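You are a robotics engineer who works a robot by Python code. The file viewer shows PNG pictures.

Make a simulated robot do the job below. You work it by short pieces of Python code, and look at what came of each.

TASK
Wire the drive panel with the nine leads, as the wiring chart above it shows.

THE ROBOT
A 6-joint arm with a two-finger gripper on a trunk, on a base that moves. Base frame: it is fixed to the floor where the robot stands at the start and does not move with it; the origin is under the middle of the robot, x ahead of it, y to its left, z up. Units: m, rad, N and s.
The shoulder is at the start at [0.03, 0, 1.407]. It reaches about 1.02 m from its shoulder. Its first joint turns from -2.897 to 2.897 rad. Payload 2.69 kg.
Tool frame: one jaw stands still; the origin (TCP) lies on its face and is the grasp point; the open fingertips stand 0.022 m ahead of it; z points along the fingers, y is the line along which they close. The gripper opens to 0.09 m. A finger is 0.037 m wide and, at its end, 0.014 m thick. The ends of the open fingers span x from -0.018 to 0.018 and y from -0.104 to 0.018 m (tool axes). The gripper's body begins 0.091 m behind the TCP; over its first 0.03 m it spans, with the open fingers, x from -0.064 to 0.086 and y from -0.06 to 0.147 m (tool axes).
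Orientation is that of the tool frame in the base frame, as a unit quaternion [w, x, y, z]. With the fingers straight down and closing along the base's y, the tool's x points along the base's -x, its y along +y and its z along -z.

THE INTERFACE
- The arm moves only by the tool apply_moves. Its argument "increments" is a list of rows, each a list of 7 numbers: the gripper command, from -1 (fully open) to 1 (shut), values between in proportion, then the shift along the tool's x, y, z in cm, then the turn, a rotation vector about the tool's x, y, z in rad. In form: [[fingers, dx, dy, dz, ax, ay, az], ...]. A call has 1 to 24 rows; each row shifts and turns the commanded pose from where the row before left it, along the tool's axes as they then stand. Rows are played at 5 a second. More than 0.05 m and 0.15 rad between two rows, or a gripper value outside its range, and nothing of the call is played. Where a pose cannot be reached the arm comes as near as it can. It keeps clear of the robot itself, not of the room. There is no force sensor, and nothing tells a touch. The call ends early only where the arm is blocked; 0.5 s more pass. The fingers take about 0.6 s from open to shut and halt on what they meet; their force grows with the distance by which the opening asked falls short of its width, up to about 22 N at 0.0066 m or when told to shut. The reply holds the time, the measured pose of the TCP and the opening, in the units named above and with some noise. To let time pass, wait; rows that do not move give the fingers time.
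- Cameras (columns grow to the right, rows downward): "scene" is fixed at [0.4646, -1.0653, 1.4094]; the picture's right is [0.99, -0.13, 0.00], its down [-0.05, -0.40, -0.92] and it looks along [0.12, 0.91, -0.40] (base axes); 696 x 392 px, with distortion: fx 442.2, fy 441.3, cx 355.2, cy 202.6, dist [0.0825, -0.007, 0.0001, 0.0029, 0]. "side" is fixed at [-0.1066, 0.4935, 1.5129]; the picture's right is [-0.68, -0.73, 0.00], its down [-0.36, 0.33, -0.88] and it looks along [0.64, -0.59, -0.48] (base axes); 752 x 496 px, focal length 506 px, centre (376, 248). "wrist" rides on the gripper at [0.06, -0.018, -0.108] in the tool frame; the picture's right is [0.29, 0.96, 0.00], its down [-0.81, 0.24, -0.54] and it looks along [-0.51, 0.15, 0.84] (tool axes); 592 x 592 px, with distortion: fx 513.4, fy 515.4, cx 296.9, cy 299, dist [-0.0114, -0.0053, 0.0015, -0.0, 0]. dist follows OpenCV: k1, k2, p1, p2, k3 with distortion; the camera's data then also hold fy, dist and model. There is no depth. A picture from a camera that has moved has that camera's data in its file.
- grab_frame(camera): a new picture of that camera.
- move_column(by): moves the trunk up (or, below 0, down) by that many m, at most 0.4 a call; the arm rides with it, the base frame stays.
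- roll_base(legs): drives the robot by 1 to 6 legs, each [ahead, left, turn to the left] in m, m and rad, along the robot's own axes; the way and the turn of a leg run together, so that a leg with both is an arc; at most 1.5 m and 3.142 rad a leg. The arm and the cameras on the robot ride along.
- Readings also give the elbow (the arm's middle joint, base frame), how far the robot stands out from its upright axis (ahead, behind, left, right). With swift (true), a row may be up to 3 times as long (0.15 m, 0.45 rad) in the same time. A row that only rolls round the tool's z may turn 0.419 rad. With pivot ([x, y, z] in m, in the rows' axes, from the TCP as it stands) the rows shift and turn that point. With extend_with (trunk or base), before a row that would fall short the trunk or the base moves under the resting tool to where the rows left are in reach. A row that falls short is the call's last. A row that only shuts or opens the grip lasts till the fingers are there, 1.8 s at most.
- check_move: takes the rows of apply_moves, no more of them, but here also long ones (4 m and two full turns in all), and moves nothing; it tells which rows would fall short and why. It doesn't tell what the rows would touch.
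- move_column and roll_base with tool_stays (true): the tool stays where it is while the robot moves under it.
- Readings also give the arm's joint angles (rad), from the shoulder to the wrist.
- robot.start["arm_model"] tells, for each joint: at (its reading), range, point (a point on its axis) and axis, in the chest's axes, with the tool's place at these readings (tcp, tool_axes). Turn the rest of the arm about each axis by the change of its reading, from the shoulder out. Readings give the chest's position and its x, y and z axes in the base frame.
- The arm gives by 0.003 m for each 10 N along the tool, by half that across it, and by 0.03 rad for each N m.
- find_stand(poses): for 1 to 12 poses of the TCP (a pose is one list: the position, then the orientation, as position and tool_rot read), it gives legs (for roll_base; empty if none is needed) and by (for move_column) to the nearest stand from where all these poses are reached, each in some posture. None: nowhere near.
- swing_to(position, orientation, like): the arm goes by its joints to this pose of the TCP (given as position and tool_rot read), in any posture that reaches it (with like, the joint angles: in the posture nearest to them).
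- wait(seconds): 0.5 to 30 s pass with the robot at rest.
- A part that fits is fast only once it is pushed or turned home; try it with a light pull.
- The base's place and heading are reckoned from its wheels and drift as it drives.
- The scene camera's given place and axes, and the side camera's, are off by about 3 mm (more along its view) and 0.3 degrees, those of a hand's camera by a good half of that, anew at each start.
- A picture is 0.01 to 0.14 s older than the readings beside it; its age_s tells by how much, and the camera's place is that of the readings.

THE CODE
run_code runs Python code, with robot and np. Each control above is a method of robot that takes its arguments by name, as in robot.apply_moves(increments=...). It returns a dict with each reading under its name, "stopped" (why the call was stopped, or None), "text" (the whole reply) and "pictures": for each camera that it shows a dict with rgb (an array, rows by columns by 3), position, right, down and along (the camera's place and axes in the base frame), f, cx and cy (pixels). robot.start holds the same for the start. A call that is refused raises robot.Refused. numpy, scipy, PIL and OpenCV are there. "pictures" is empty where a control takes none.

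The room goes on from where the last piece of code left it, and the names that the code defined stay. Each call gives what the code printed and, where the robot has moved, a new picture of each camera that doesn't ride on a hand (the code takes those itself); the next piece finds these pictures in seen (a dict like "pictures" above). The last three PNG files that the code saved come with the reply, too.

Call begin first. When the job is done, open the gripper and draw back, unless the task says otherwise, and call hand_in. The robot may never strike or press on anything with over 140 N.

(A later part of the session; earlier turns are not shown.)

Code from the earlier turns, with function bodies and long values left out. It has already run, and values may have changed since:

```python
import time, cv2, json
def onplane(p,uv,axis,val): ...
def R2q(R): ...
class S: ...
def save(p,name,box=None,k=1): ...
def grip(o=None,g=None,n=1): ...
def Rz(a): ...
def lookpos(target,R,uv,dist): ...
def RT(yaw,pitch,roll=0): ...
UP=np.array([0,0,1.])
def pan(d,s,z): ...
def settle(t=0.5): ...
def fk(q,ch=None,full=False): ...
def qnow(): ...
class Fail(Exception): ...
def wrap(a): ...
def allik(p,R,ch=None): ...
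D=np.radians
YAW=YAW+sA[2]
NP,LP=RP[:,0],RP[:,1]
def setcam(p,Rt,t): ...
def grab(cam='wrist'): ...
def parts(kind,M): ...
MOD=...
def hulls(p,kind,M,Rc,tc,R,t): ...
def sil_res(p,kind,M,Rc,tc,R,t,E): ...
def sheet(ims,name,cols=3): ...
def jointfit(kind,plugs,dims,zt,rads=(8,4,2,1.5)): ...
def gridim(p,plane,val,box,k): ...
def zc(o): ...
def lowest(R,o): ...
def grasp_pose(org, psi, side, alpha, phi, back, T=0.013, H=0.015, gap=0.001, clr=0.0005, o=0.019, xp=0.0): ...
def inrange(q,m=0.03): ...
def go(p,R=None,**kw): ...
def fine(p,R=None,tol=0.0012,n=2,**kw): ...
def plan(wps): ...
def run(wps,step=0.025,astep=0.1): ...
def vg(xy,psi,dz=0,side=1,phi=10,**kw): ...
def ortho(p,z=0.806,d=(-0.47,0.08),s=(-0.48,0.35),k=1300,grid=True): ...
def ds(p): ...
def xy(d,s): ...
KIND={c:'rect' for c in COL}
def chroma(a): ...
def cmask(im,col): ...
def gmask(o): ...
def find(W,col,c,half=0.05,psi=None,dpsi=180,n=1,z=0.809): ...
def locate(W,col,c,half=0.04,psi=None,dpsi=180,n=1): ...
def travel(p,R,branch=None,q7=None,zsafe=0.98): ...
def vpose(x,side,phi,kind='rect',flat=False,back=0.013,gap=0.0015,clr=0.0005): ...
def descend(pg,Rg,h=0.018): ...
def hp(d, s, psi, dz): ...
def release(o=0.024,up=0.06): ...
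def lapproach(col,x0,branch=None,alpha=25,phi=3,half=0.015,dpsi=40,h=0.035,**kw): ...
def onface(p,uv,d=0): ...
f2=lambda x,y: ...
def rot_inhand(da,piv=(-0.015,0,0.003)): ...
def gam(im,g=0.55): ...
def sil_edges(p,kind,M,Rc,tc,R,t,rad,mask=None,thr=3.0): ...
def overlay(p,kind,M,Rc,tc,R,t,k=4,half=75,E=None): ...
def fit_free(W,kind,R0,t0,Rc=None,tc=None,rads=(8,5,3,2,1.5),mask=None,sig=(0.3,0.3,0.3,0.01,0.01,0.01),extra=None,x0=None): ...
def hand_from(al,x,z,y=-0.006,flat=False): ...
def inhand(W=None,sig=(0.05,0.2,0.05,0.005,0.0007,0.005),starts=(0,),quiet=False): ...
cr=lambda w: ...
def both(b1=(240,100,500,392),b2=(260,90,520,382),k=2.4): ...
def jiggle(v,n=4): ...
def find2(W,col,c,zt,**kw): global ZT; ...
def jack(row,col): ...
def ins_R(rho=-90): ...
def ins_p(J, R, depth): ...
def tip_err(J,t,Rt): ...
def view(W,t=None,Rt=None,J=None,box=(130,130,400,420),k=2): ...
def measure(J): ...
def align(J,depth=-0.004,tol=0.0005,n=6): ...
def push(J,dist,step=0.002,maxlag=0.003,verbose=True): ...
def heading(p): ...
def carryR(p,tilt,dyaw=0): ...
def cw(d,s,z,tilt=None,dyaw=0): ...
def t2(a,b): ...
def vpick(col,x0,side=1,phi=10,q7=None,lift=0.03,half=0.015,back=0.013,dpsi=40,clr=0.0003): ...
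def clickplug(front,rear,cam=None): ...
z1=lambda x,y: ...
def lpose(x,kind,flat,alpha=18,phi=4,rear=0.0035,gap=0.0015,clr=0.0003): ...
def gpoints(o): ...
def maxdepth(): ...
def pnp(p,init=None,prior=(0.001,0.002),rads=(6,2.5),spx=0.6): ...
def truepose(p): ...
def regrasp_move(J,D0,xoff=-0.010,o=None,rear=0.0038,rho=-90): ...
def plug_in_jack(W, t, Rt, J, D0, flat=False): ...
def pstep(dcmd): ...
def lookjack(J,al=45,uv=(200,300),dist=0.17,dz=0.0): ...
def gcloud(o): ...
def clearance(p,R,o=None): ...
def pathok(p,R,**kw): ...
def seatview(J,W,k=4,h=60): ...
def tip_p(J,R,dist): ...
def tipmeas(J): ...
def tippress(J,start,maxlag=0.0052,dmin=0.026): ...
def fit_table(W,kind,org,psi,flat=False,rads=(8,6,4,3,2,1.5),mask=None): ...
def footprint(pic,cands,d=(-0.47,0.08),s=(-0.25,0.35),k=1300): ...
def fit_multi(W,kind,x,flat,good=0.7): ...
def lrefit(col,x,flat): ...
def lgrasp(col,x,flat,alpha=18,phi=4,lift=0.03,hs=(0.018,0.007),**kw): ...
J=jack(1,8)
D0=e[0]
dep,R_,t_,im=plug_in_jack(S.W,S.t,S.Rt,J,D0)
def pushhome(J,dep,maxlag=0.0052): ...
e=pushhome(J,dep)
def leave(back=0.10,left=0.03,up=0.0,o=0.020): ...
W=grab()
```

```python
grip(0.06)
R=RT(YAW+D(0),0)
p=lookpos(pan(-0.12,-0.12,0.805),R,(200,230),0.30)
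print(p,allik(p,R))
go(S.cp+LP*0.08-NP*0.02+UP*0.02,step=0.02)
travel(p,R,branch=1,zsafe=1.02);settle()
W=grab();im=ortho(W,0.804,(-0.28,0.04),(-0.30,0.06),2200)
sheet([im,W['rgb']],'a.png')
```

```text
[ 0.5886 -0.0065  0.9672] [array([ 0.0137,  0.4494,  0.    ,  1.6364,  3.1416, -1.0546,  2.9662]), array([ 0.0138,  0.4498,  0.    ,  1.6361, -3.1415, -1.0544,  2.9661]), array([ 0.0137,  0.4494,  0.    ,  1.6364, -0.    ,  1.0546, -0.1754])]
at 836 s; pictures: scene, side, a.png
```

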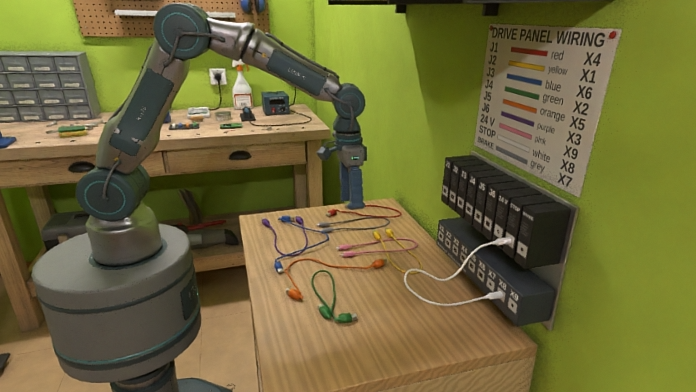

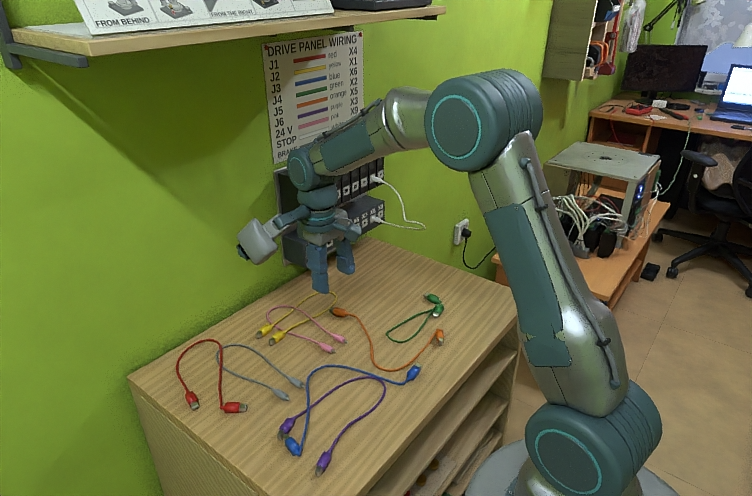

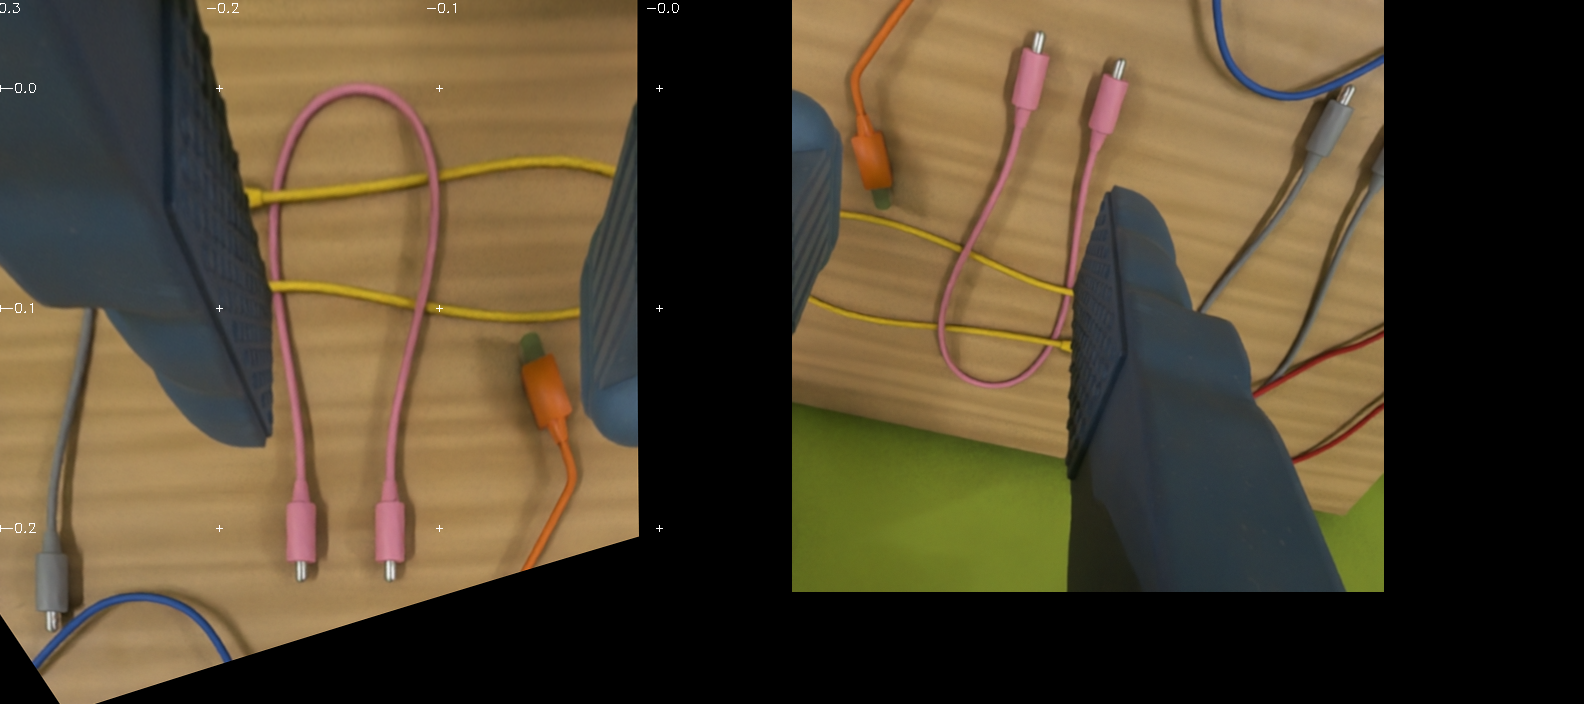

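```python
L=locate(W,'pink',xy(-0.2,-0.143),0.04,D(189),20,2)
xl=min([l[0] for l in L],key=lambda x:ds(x)[1])
for side in(1,-1):
    for dp in(0,-10,10):
        pg,Rg=vpose(xl+[0,0,D(dp)],side,15,'barrel');print(side,dp,[(q.round(2),inrange(q)) for q in allik(pg,Rg)])
sheet([l[2] for l in L],'a.png')
```

```text
pink score 1.32 ds [-0.2147 -0.1233] psi -171.2 up [(78, 0.8)]
pink score 1.32 ds [-0.215  -0.1632] psi -171.1 up [(72, 0.77)]
1 0 [(array([ 0.1 ,  0.66,  0.  ,  1.75, -2.79, -0.83,  2.63]), np.True_), (array([ 0.1 ,  0.66,  0.  ,  1.75,  0.35,  0.83, -0.51]), np.True_)]
1 -10 [(array([ 0.11,  0.64,  0.  ,  1.78, -2.76, -0.78,  2.77]), np.True_), (array([ 0.11,  0.64,  0.  ,  1.78,  0.38,  0.78, -0.37]), np.True_)]
1 10 [(array([ 0.09,  0.68,  0.  ,  1.72, -2.83, -0.88,  2.5 ]), np.True_), (array([ 0.09,  0.68,  0.  ,  1.72,  0.31,  0.88, -0.64]), np.True_)]
-1 0 [(array([-0.1 ,  0.63,  0.  ,  1.81,  2.74, -0.72,  0.25]), np.True_), (array([-0.1 ,  0.63,  0.  ,  1.81, -0.4 ,  0.72, -2.89]), np.True_)]
-1 -10 [(array([-0.1 ,  0.65,  0.  ,  1.78,  2.77, -0.78,  0.39]), np.True_), (array([-0.1 ,  0.65,  0.  ,  1.78, -0.37,  0.78, -2.75]), np.True_)]
-1 10 [(array([-0.1 ,  0.61,  0.  ,  1.85,  2.72, -0.66,  0.1 ]), np.True_), (array([-0.1 ,  0.61,  0.  ,  1.85, -0.42,  0.66, -3.04]), np.False_)]
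at 836 s; pictures: a.png
```

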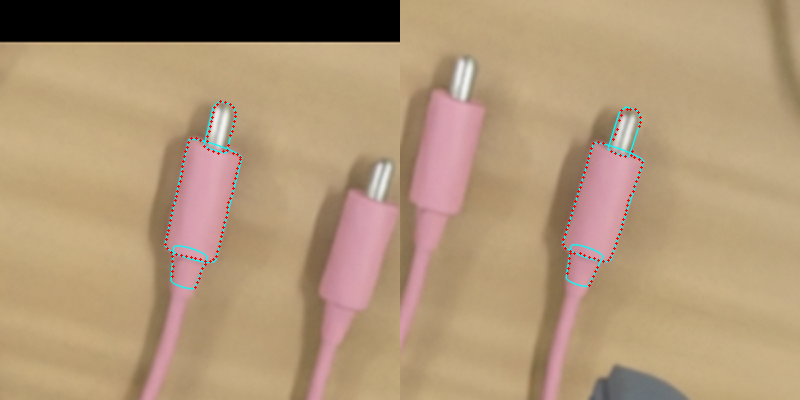

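```python
vpick('pink',xl,side=-1,phi=15,half=0.012,dpsi=15,lift=0.03)
run([hp(-0.19,-0.24,160,0.04),hp(-0.14,-0.31,130,0.07),hp(-0.12,-0.33,110,0.11)],step=0.015,astep=0.08);settle()
both((280,170,440,300),(200,250,400,400),3.5)
```

```text
Traceback (most recent call last):
  File "code116", line 1, in <module>
    vpick('pink',xl,side=-1,phi=15,half=0.012,dpsi=15,lift=0.03)
    ~~~~~^^^^^^^^^^^^^^^^^^^^^^^^^^^^^^^^^^^^^^^^^^^^^^^^^^^^^^^
  File "code77", line 4, in vpick
    travel(pg+[0,0,0.055],Rg,branch=1,q7=q7);settle();W=grab()
    ~~~~~~^^^^^^^^^^^^^^^^^^^^^^^^^^^^^^^^^^
  File "code38", line 10, in travel
    if not sol: raise Fail('no posture %s'%allik(p,R))
                ^^^^^^^^^^^^^^^^^^^^^^^^^^^^^^^^^^^^^^
Fail: no posture [array([-0.0977,  0.5403,  0.    ,  1.7868,  2.7864, -0.8294,  0.185 ]), array([-0.0977,  0.5403,  0.    ,  1.7868, -0.3552,  0.8294, -2.9566])]
at 837 s; pictures: scene, side
```

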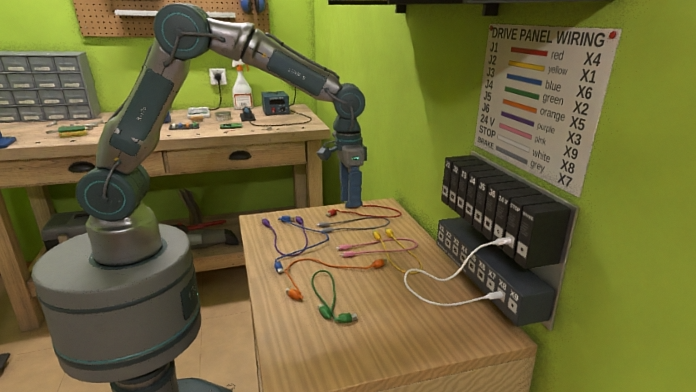

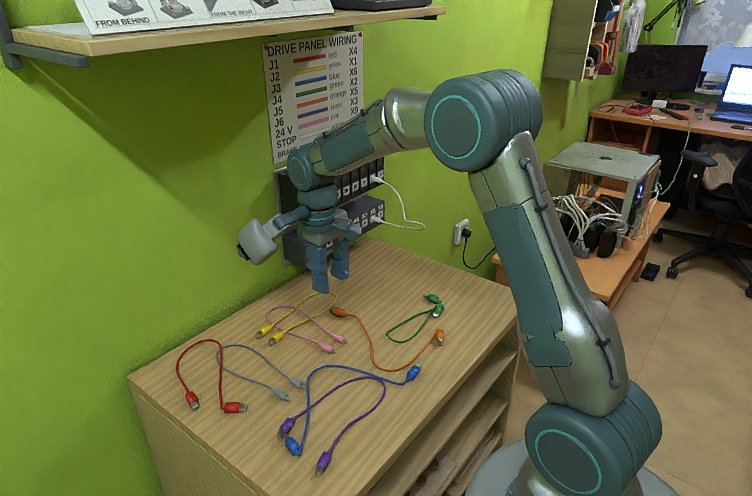

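```python
def vpick(col,x0,side=1,phi=10,q7=None,lift=0.03,half=0.015,back=0.013,dpsi=40,clr=0.0003,dyaw=0,zsafe=0.98,wps=None):
    dy=np.array([0,0,D(dyaw)]);pg,Rg=vpose(x0+dy,side,phi);grip(0.04)
    if wps is None: travel(pg+[0,0,0.055],Rg,branch=1,q7=q7,zsafe=zsafe)
    else: run(wps+[(pg+[0,0,0.055],Rg)],step=0.03,astep=0.13)
    settle();W=grab()
    c=x0[:2]-0.013*np.array([np.cos(x0[2]),np.sin(x0[2])])
    x,flat,im=locate(W,col,c,half,x0[2],dpsi)[0];sheet([im,W['rgb'][50:450,100:500]],'a.png')
    u=lambda a:np.array([np.cos(a),np.sin(a)])
    x=np.r_[x[:2]-0.013*u(x[2])+0.013*u(x[2]+dy[2]),x[2]+dy[2]]
    pg,Rg=vpose(x,side,phi,KIND[col],flat,back,clr=clr,gap=0.0015+0.013*abs(np.sin(dy[2])));grip((0.022 if flat else 0.020)+0.026*abs(np.sin(dy[2])))
    print('descend',descend(pg,Rg));o=grip(g=1,n=2)
    S.held=dict(col=col,x=x,p=S.cp.copy(),R=S.cR.copy(),flat=flat)
    go(S.cp+[0,0,lift],step=0.01);settle();print('opening',o,S.last['opening'],'q',qnow().round(2));W2=grab()
    sheet([im,W['rgb'][50:450,100:500],W2['rgb'][100:500,100:500]],'a.png')
    if S.last['opening']<0.006: raise Fail('empty')
pg,Rg=vpose(xl,-1,15)
vpick('pink',xl,side=-1,phi=15,half=0.012,dpsi=15,lift=0.03,dyaw=-6,wps=[(pg+[0,0,0.11],Rz(D(-80))@Rg)])
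run([hp(-0.19,-0.24,160,0.04),hp(-0.14,-0.31,130,0.07),hp(-0.12,-0.33,110,0.11)],step=0.015,astep=0.08);settle()
both((280,170,440,300),(200,250,400,400),3.5)
```

```text
pink score 1.20 ds [-0.2151 -0.1629] psi -170.9 up [(87, 0.75)]
descend [ 0.  -0.1  1.1]
opening 0.0072 0.0072 q [-0.1   0.58  0.    1.79 -0.36  0.82 -2.84]
at 855 s; pictures: scene, side, a.png
```

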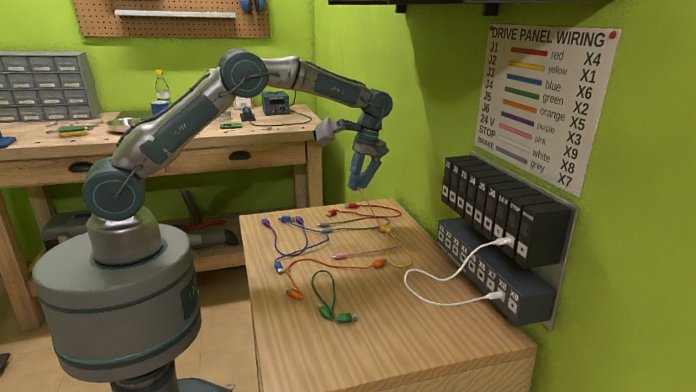

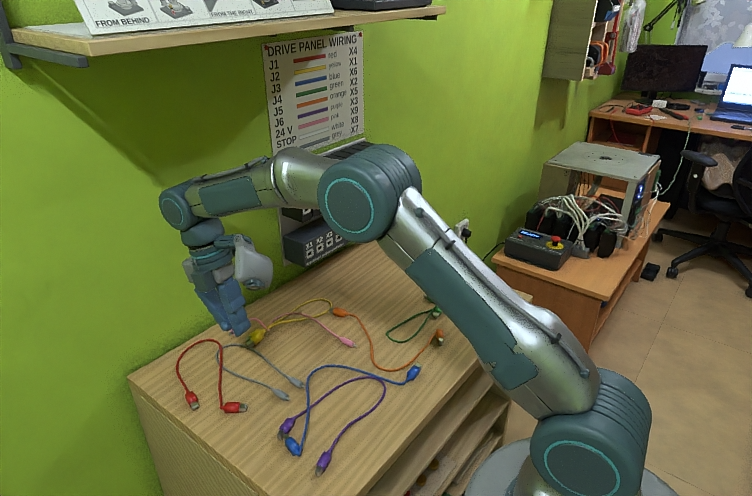

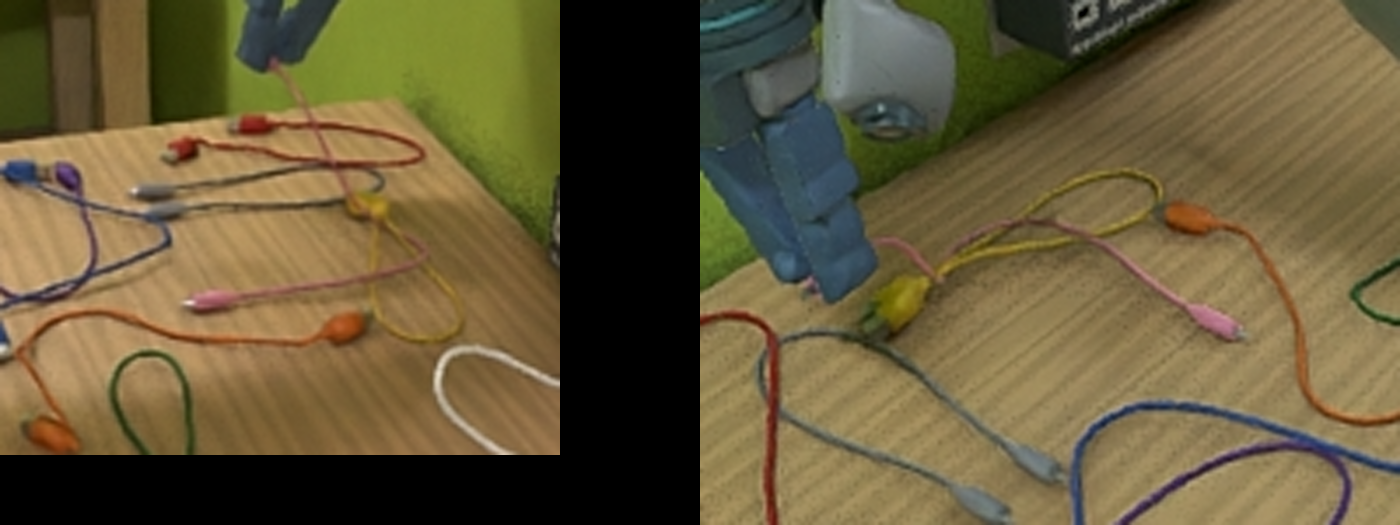

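```python
run([hp(-0.12,-0.36,105,0.025),hp(-0.07,-0.385,95,0.018),hp(-0.03,-0.385,90,0.018)],step=0.012,astep=0.08);settle()
both((300,170,460,300),(180,250,380,400),3.5)
```

```text
at 859 s; pictures: scene, side, a.png
```

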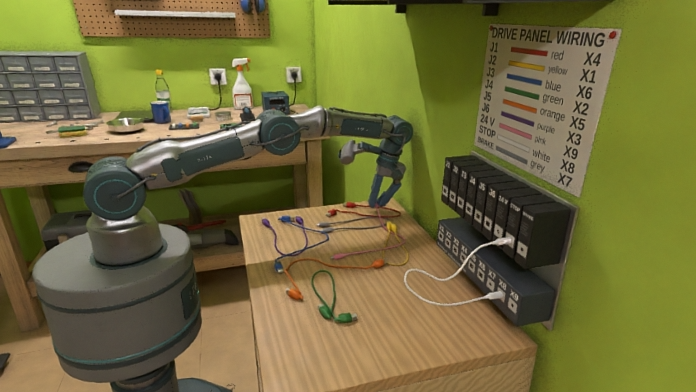

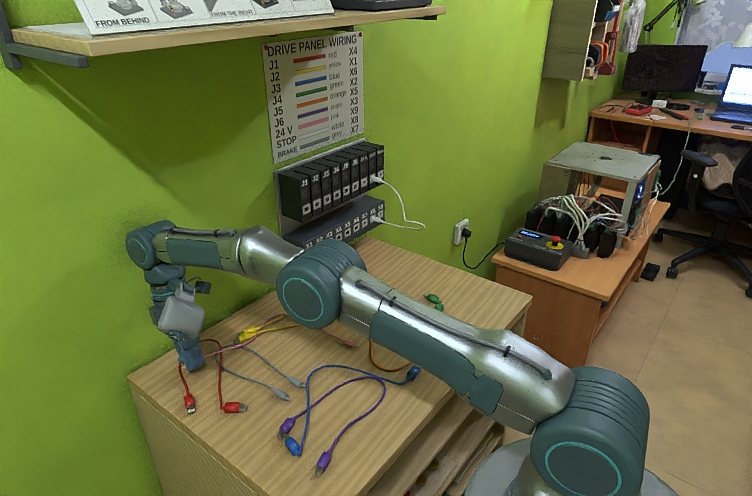

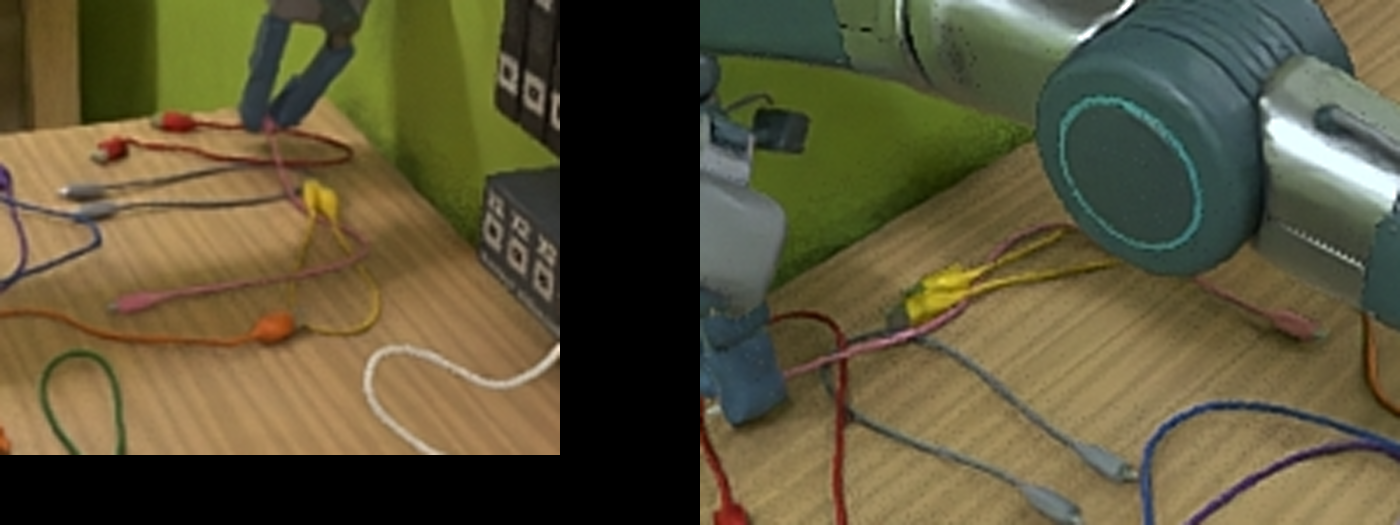

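```python
run([hp(-0.08,-0.33,95,0.06),hp(-0.15,-0.26,100,0.16),hp(-0.17,-0.22,100,0.24)],step=0.015,astep=0.08);settle()
jiggle(NP*0.02,3);settle()
both((300,120,460,300),(180,200,380,400),3.2)
```

```text
at 868 s; pictures: scene, side, a.png
```

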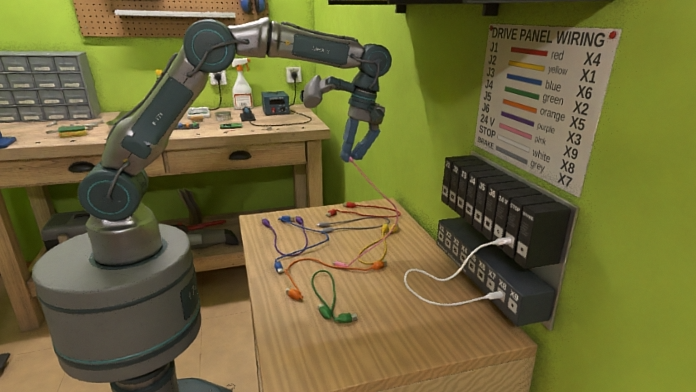

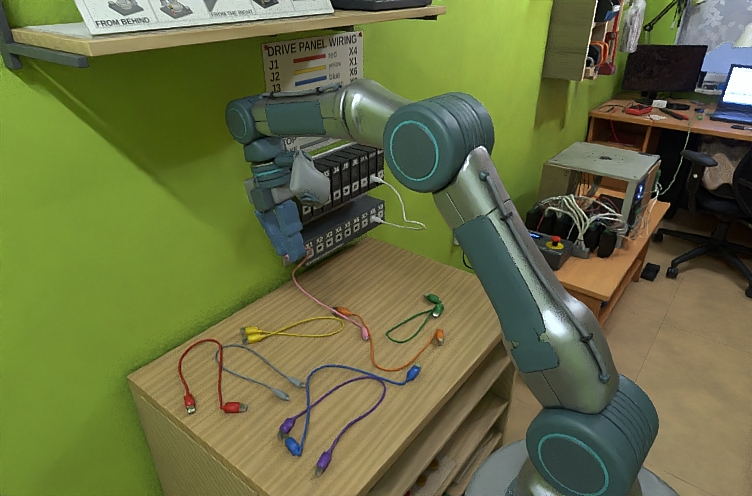

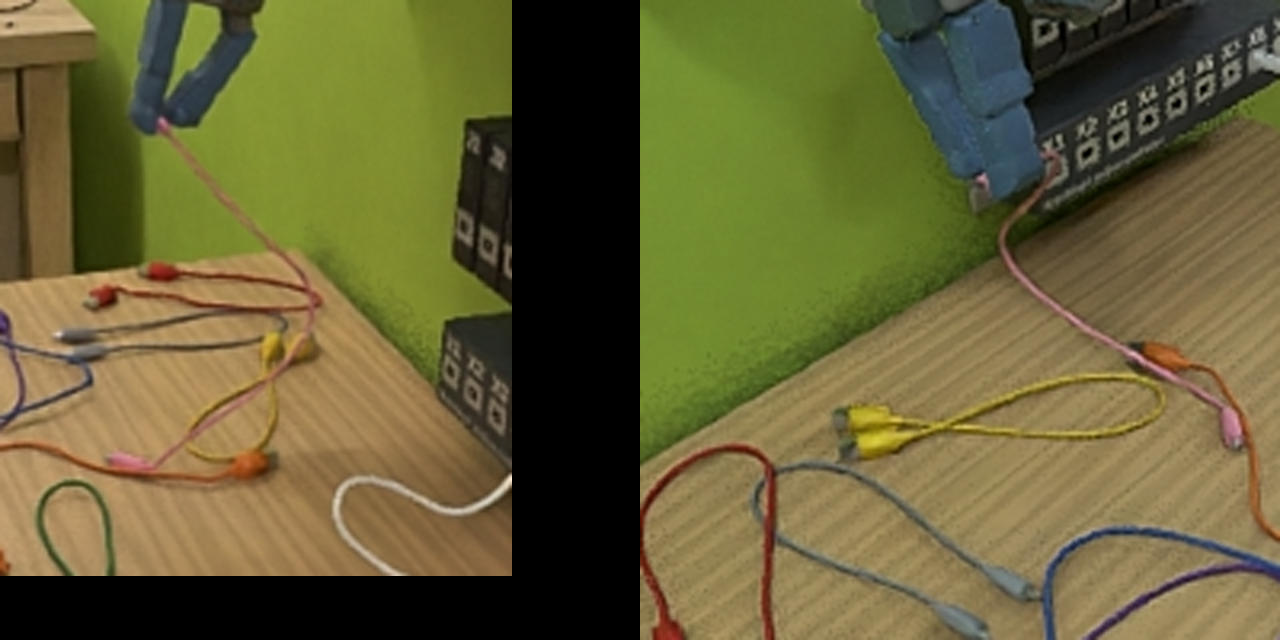

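```python
run([cw(-0.24,-0.16,1.13,dyaw=-95),cw(-0.27,-0.10,1.25,dyaw=-110),cw(-0.27,0.10,1.25,dyaw=-125)],step=0.018,astep=0.08);settle(1.5)
print(S.last['opening'],qnow())
both((280,60,520,380),(290,70,530,390),2.3)
```

```text
0.0068 [ 0.539  0.12   0.     1.431  0.197  1.037 -1.203]
at 877 s; pictures: scene, side, a.png
```

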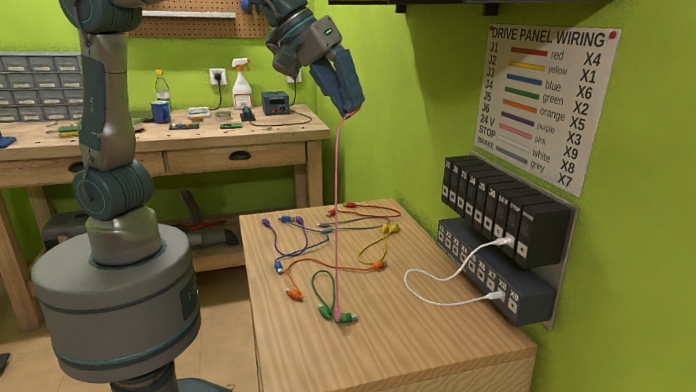

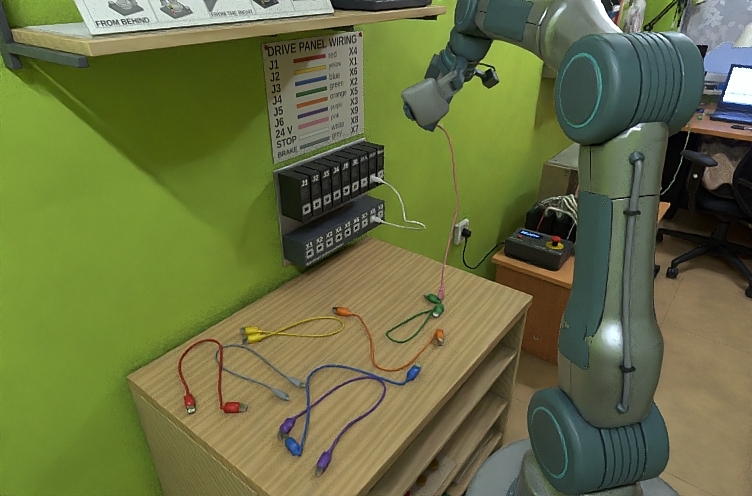

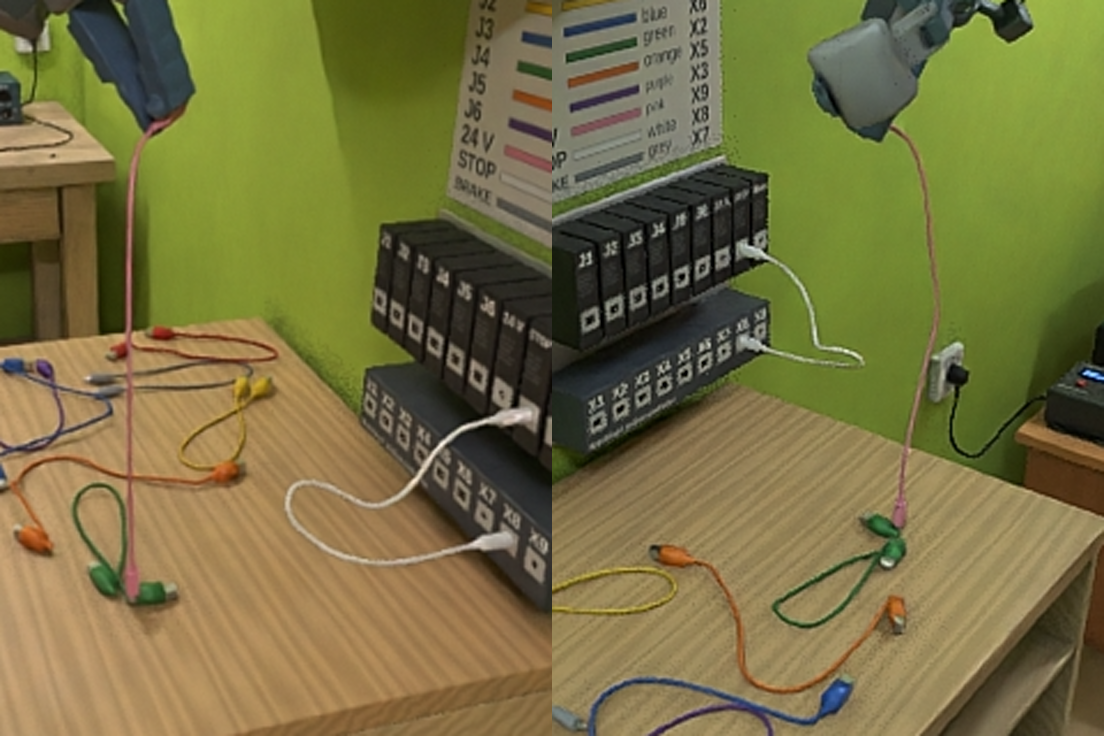

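```python
def cwp(d,s,z,psi,tilt=None):
    p=pan(d,s,z);h=S.held
    return cw(d,s,z,tilt,dyaw=np.degrees(wrap(D(psi)-h['x'][2]-(heading(p)-heading(h['p'])))))
run([cwp(-0.27,0.10,1.275,30),cwp(-0.15,0.075,1.275,30,55)],step=0.012,astep=0.08);settle(2)
run([cwp(-0.15,0.075,1.235,30,50),cwp(-0.21,0.11,1.20,30),cwp(-0.29,0.16,1.12,30),cwp(-0.35,0.20,1.0,30)],step=0.012,astep=0.08);settle()
both((280,160,520,380),(290,170,530,390),2.6)
```

```text
at 891 s; pictures: scene, side, a.png
```

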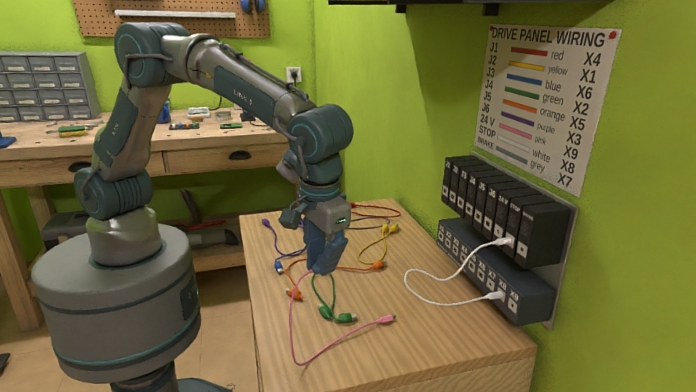

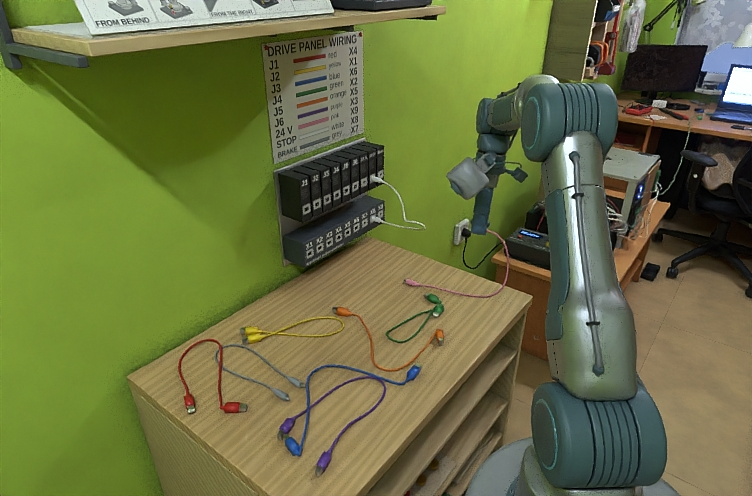

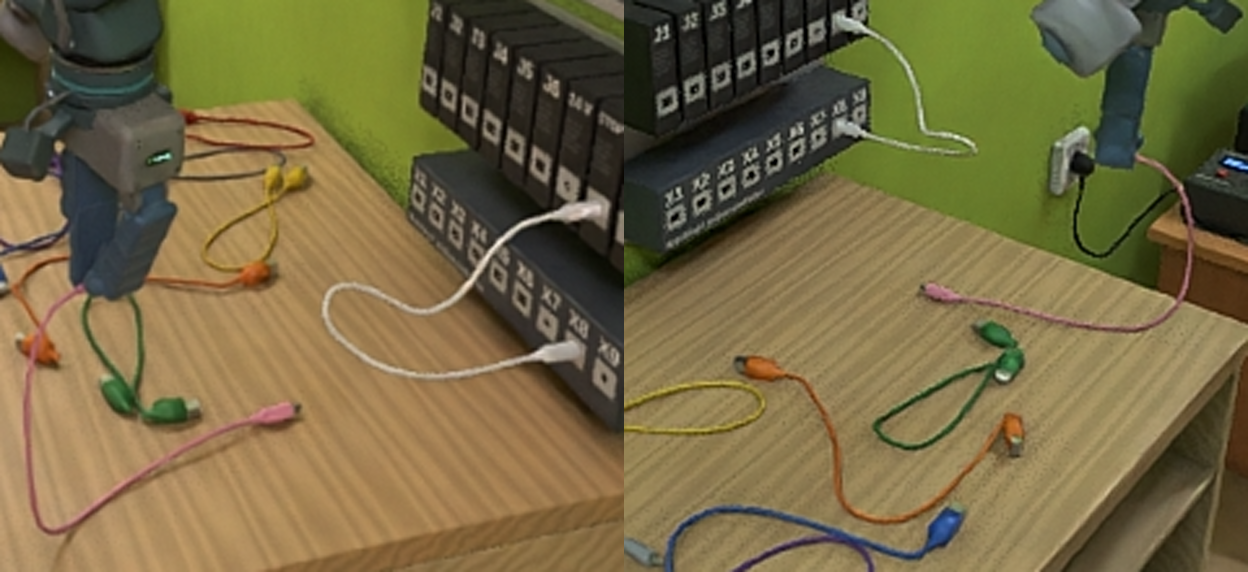

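```python
run([cwp(-0.31,0.235,0.92,25),hp(-0.25,0.235,22,0.04),hp(-0.205,0.22,22,0.012),hp(-0.205,0.22,22,0.001)],step=0.012,astep=0.08)
release(0.021,0.03);go(S.cp-NP*0.05+UP*0.04,step=0.015);grip(0.05);settle()
W=grab();L=locate(W,'pink',xy(-0.2,0.19),0.06,D(25),50,2)
sheet([W['rgb']]+[l[2] for l in L],'a.png')
```

```text
pink score 0.14 ds [-0.2154  0.1723] psi 0.0 up [(0, 0.0)]
pink score 0.13 ds [-0.2395  0.1705] psi 19.3 up [(5, 0.71)]
at 901 s; pictures: scene, side, a.png
```

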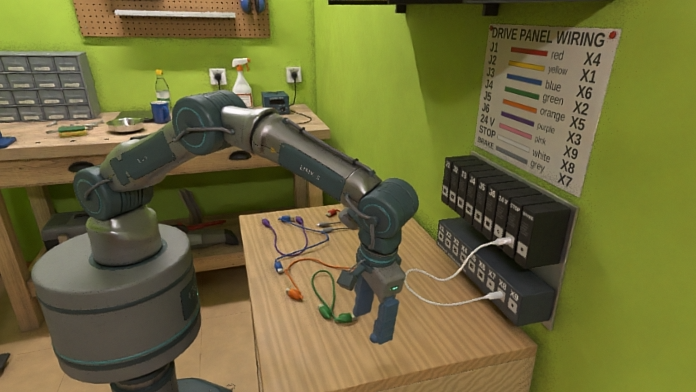

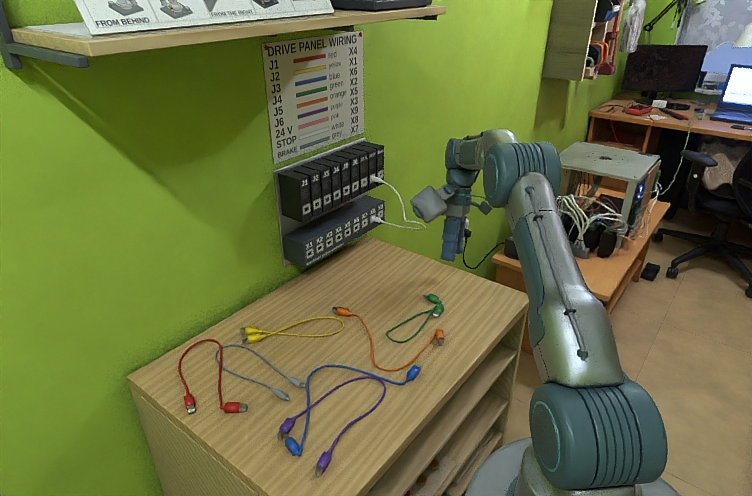

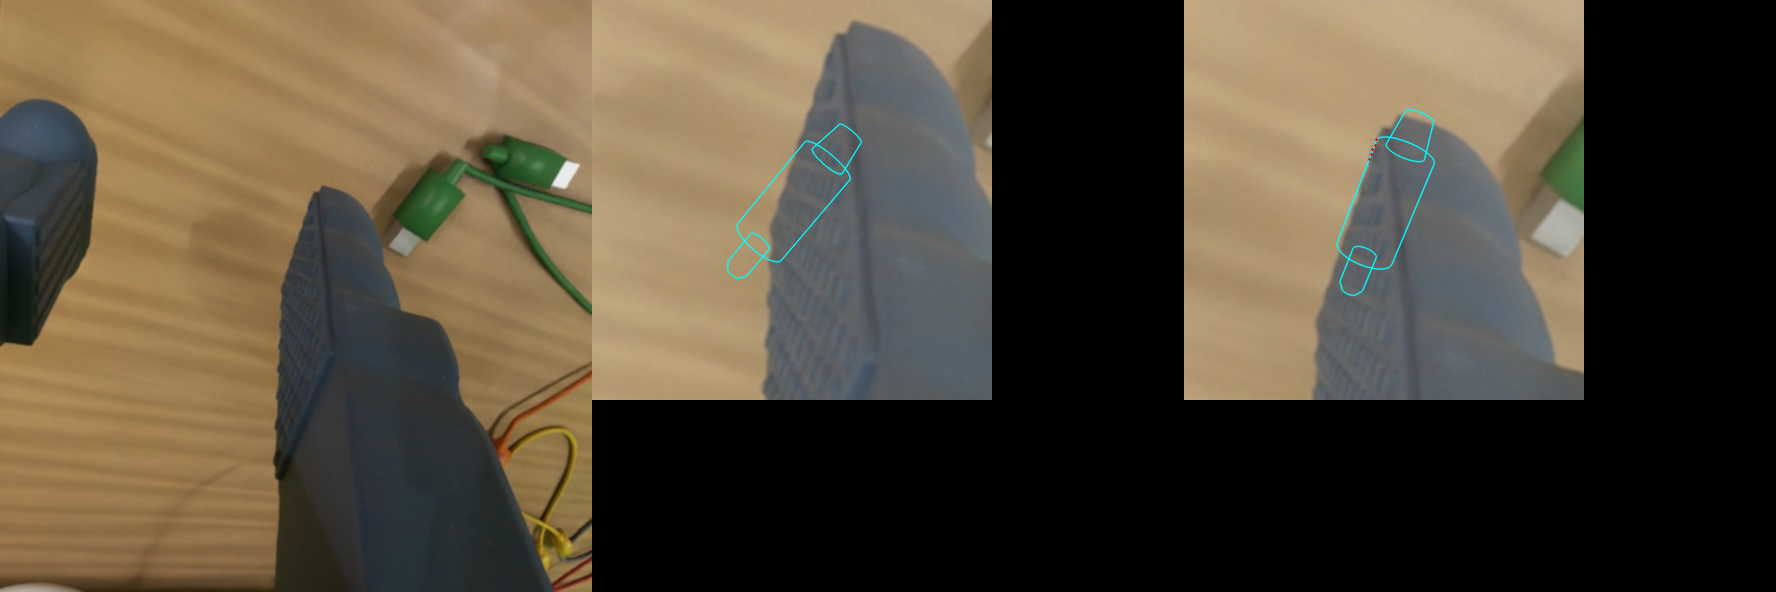

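```python
grip(0.08)
R=RT(D(-40),D(5))
p=pan(-0.30,0.36,0.98)
print(allik(p,R))
run([(S.cp+[0,0,0.09],S.cR),(p,R)],step=0.025);settle()
W=grab();print(W['along'],W['position']);save(W,'a.png')
```

```text
[array([ 0.7836,  0.9753,  0.    ,  0.6613, -3.1331, -1.4168,  3.0552]), array([ 0.7836,  0.9753,  0.    ,  0.6613,  0.0085,  1.4168, -0.0864])]
[ 0.5464 -0.2508 -0.7991] [ 0.506  -0.5032  1.0842]
at 906 s; pictures: scene, side, a.png
```

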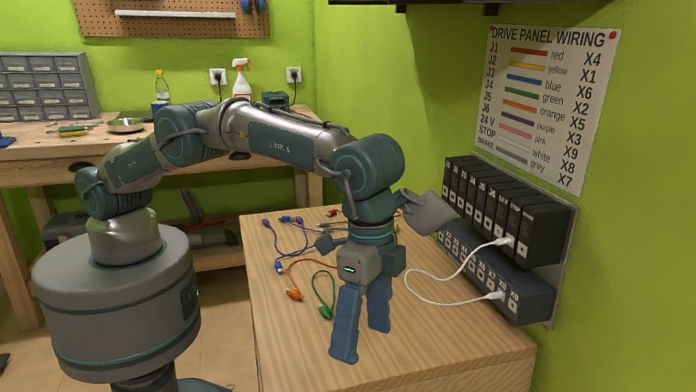

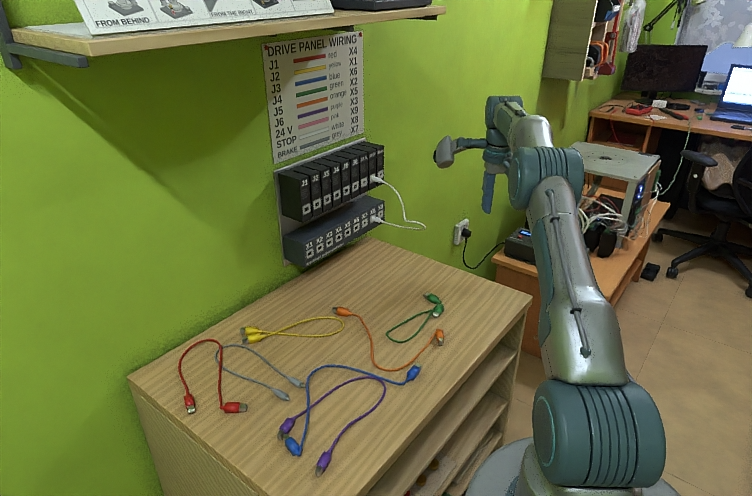

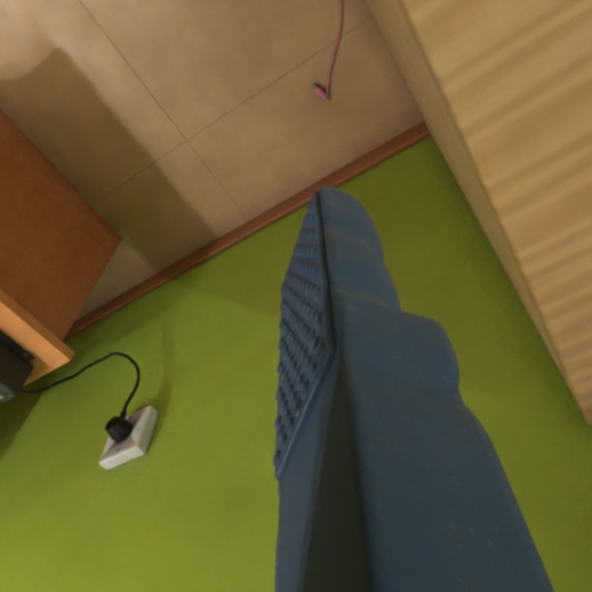

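```python
R=RT(D(-40),D(-25));p=pan(-0.36,0.36,0.95)
go(p,R,step=0.025);settle();W=grab();save(W,'a.png');print(W['along'],W['position'])
print(S.last['text'])
for z in(0.02,0.04,0.06,0.08,0.10,0.12):
    for pitch in(0,):
        r=robot.find_stand(poses=[[0.45,-0.55,z,*R2q(RT(D(-50),D(pitch)))]]);print(z,pitch,r['text'])
q=np.array([0,2.059,0,1.0,0,0,0.]);best=[]
for q4 in np.arange(0.04,2.5,0.02):
    for q6 in np.arange(-1,1,0.05):
        p_,R_=fk(np.array([0,2.059,0,q4,0,q6,0.]),None)[:2];best.append((p_[2],p_[0],q4,q6,R_[2,2]))
print(min(best))
```

```text
Traceback (most recent call last):
  File "code124", line 2, in <module>
    go(p,R,step=0.025);settle();W=grab();save(W,'a.png');print(W['along'],W['position'])
    ~~^^^^^^^^^^^^^^^^
  File "code27", line 28, in go
    if not ok: raise Fail('path not ok %s'%q)
               ^^^^^^^^^^^^^^^^^^^^^^^^^^^^^^
Fail: path not ok [ 0.8287  1.2974  0.      0.1675 -0.0573  2.1052 -0.1456]
at 906 s; pictures: none, as the robot has not moved
```

```python
R=RT(D(-40),D(-15));p=pan(-0.42,0.34,0.92)
go(p,R,step=0.025);settle();W=grab();save(W,'a.png');print(W['along'],W['position'])
print(S.last['text'])
for z in(0.02,0.04,0.06,0.08,0.10,0.12):
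    for pitch in(0,):
        r=robot.find_stand(poses=[[0.45,-0.55,z,*R2q(RT(D(-50),D(pitch)))]]);print(z,pitch,r['text'])
best=[]
for q4 in np.arange(0.04,2.5,0.02):
    for q6 in np.arange(-1,1,0.05):
        p_,R_=fk(np.array([0,2.059,0,q4,0,q6,0.]),None)[:2];best.append((p_[2],p_[0],q4,q6,R_[2,2]))
print(min(best))
```

```text
[ 0.308  -0.0554 -0.9498] [ 0.4127 -0.527   1.042 ]
clock: 908.3
position: [0.4463, -0.5327, 0.9251]
tool_rot: [-0.125, 0.335, 0.933, 0.043]
opening: 0.0803
joint angles: [0.89, 0.981, 0.0, 0.81, -0.056, 1.606, -0.195]
elbow: [0.2544, -0.278, 1.201]
trunk travel left (down, up): [-0.077, 0.463]
robot x, y, heading: [-0.0004, -0.0013, -0.002]
stands out: [0.63, 0.27, 0.27, 0.633]
chest position: [0.002, -0.0033, 1.0067]
chest axes: [[1.0, 0.0, -0.0028], [0.0, 1.0, 0.003], [0.0028, -0.003, 1.0]]
0.02 0 legs: None
by: None
0.04 0 legs: None
by: None
0.06 0 legs: None
by: None
0.08 0 legs: None
by: None
0.1 0 legs: None
by: None
0.12 0 legs: None
by: None
(np.float64(0.16733794381551936), np.float64(0.3720243770485324), np.float64(1.18), np.float64(-0.0999999999999992), np.float64(-1.0000191215646212))
at 908 s; pictures: scene, side, a.png
```

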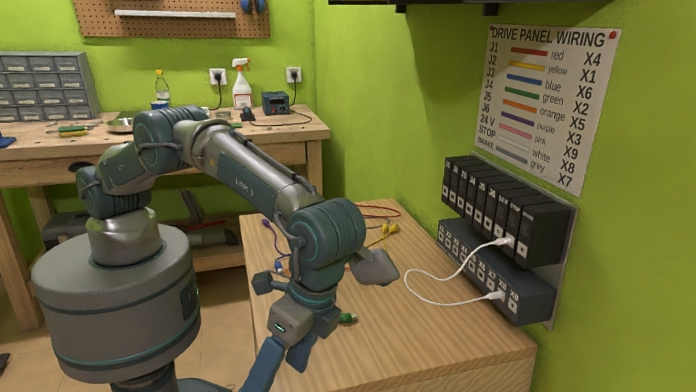

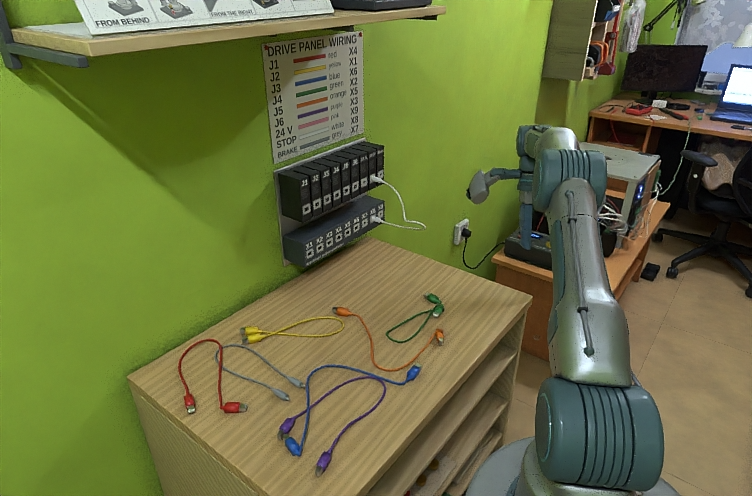

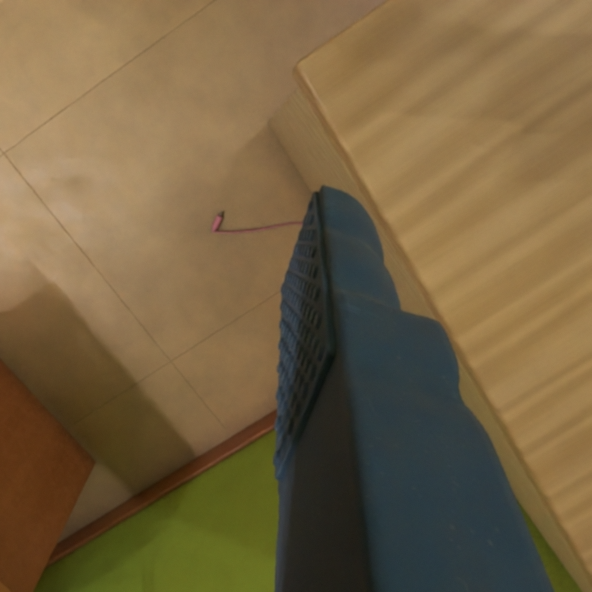

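```python
for z in(0.14,0.16,0.18,0.2,0.25):
    r=robot.find_stand(poses=[[0.3,-0.35,z,*R2q(RT(D(-50),0))]]);print(z,r['text'].replace('\n',' '))
Ws=[]
for (d_,s_,z_,yaw,pit) in[(-0.40,0.42,0.80,-62,-12),(-0.56,0.42,0.62,-50,-5)]:
    R=RT(D(yaw),D(pit));p=pan(d_,s_,z_)
    print(allik(p,R))
    try:
        run([(pan(d_,s_,max(z_,S.cp[2]-0.02)),R),(p,R)],step=0.025);settle();Ws.append(grab())
    except Fail as ex: print(ex)
sheet([w['rgb'] for w in Ws],'a.png')
```

```text
0.14 legs: None by: None
0.16 legs: None by: None
0.18 legs: [[0.0, -0.225, 0.0]] by: 0.0
0.2 legs: [[0.0, -0.225, 0.0]] by: 0.0
0.25 legs: [[0.0, -0.15, 0.0]] by: 0.0
[]
plan not ok [ 0.9428  1.4796  0.     -0.1358  0.0303  2.0019  0.1487]
[array([ 1.132 ,  1.3232,  0.    ,  0.946 ,  3.1149, -0.9558,  2.8985]), array([ 1.132 ,  1.3232,  0.    ,  0.946 , -0.0267,  0.9558, -0.2431])]
at 913 s; pictures: scene, side, a.png
```

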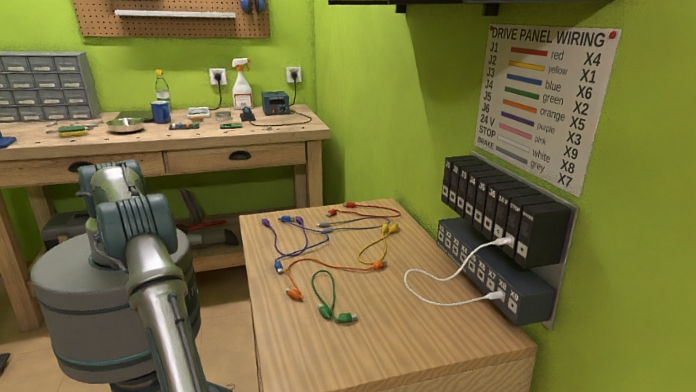

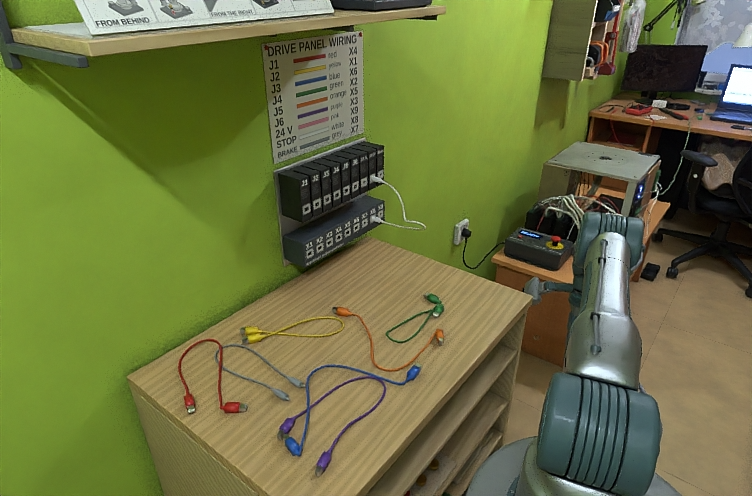

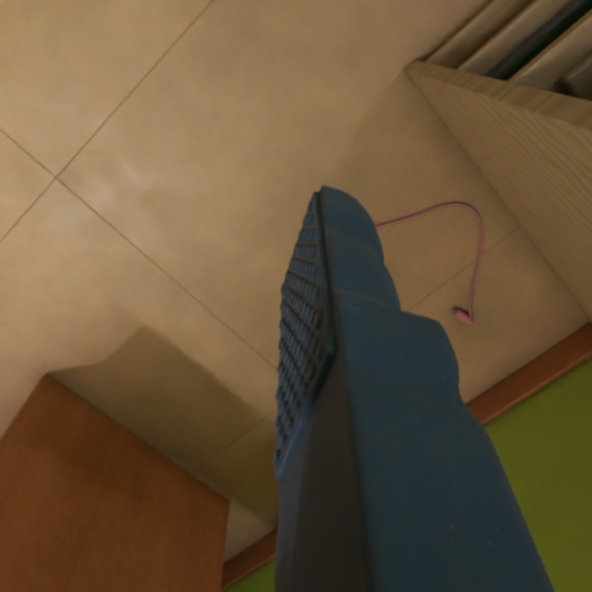

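```python
W=Ws[-1]
for u in[(463,315),(472,322),(482,235),(465,203),(378,224),(405,69),(590,322),(228,498)]: print(u,ds(onplane(W,u,2,0.003)).round(3))
A=grab('scene');B=grab('side')
R=RT(D(40),D(25));p=pan(-0.62,0.36,0.50);print(allik(p,R))
run([(pan(-0.62,0.38,0.60),R),(p,R)],step=0.025);settle();W2=grab()
save(W2,'b.png')
sheet([cv2.resize(A['rgb'][60:160,0:330],None,fx=4,fy=4,interpolation=cv2.INTER_CUBIC)],'a.png')
```

```text
(463, 315) [-0.095  0.453]
(472, 322) [-0.073  0.449]
(482, 235) [-0.192  0.352]
(465, 203) [-0.252  0.343]
(378, 224) [-0.315  0.459]
(405, 69) [-0.458  0.3  ]
(590, 322) [0.065 0.302]
(228, 498) [-0.069  1.036]
[array([ 1.3504,  1.5085,  0.    ,  0.9957, -2.646 , -0.91  ,  0.7314]), array([ 1.3504,  1.5085,  0.    ,  0.9957,  0.4956,  0.91  , -2.4102])]
at 919 s; pictures: scene, side, b.png, a.png
```

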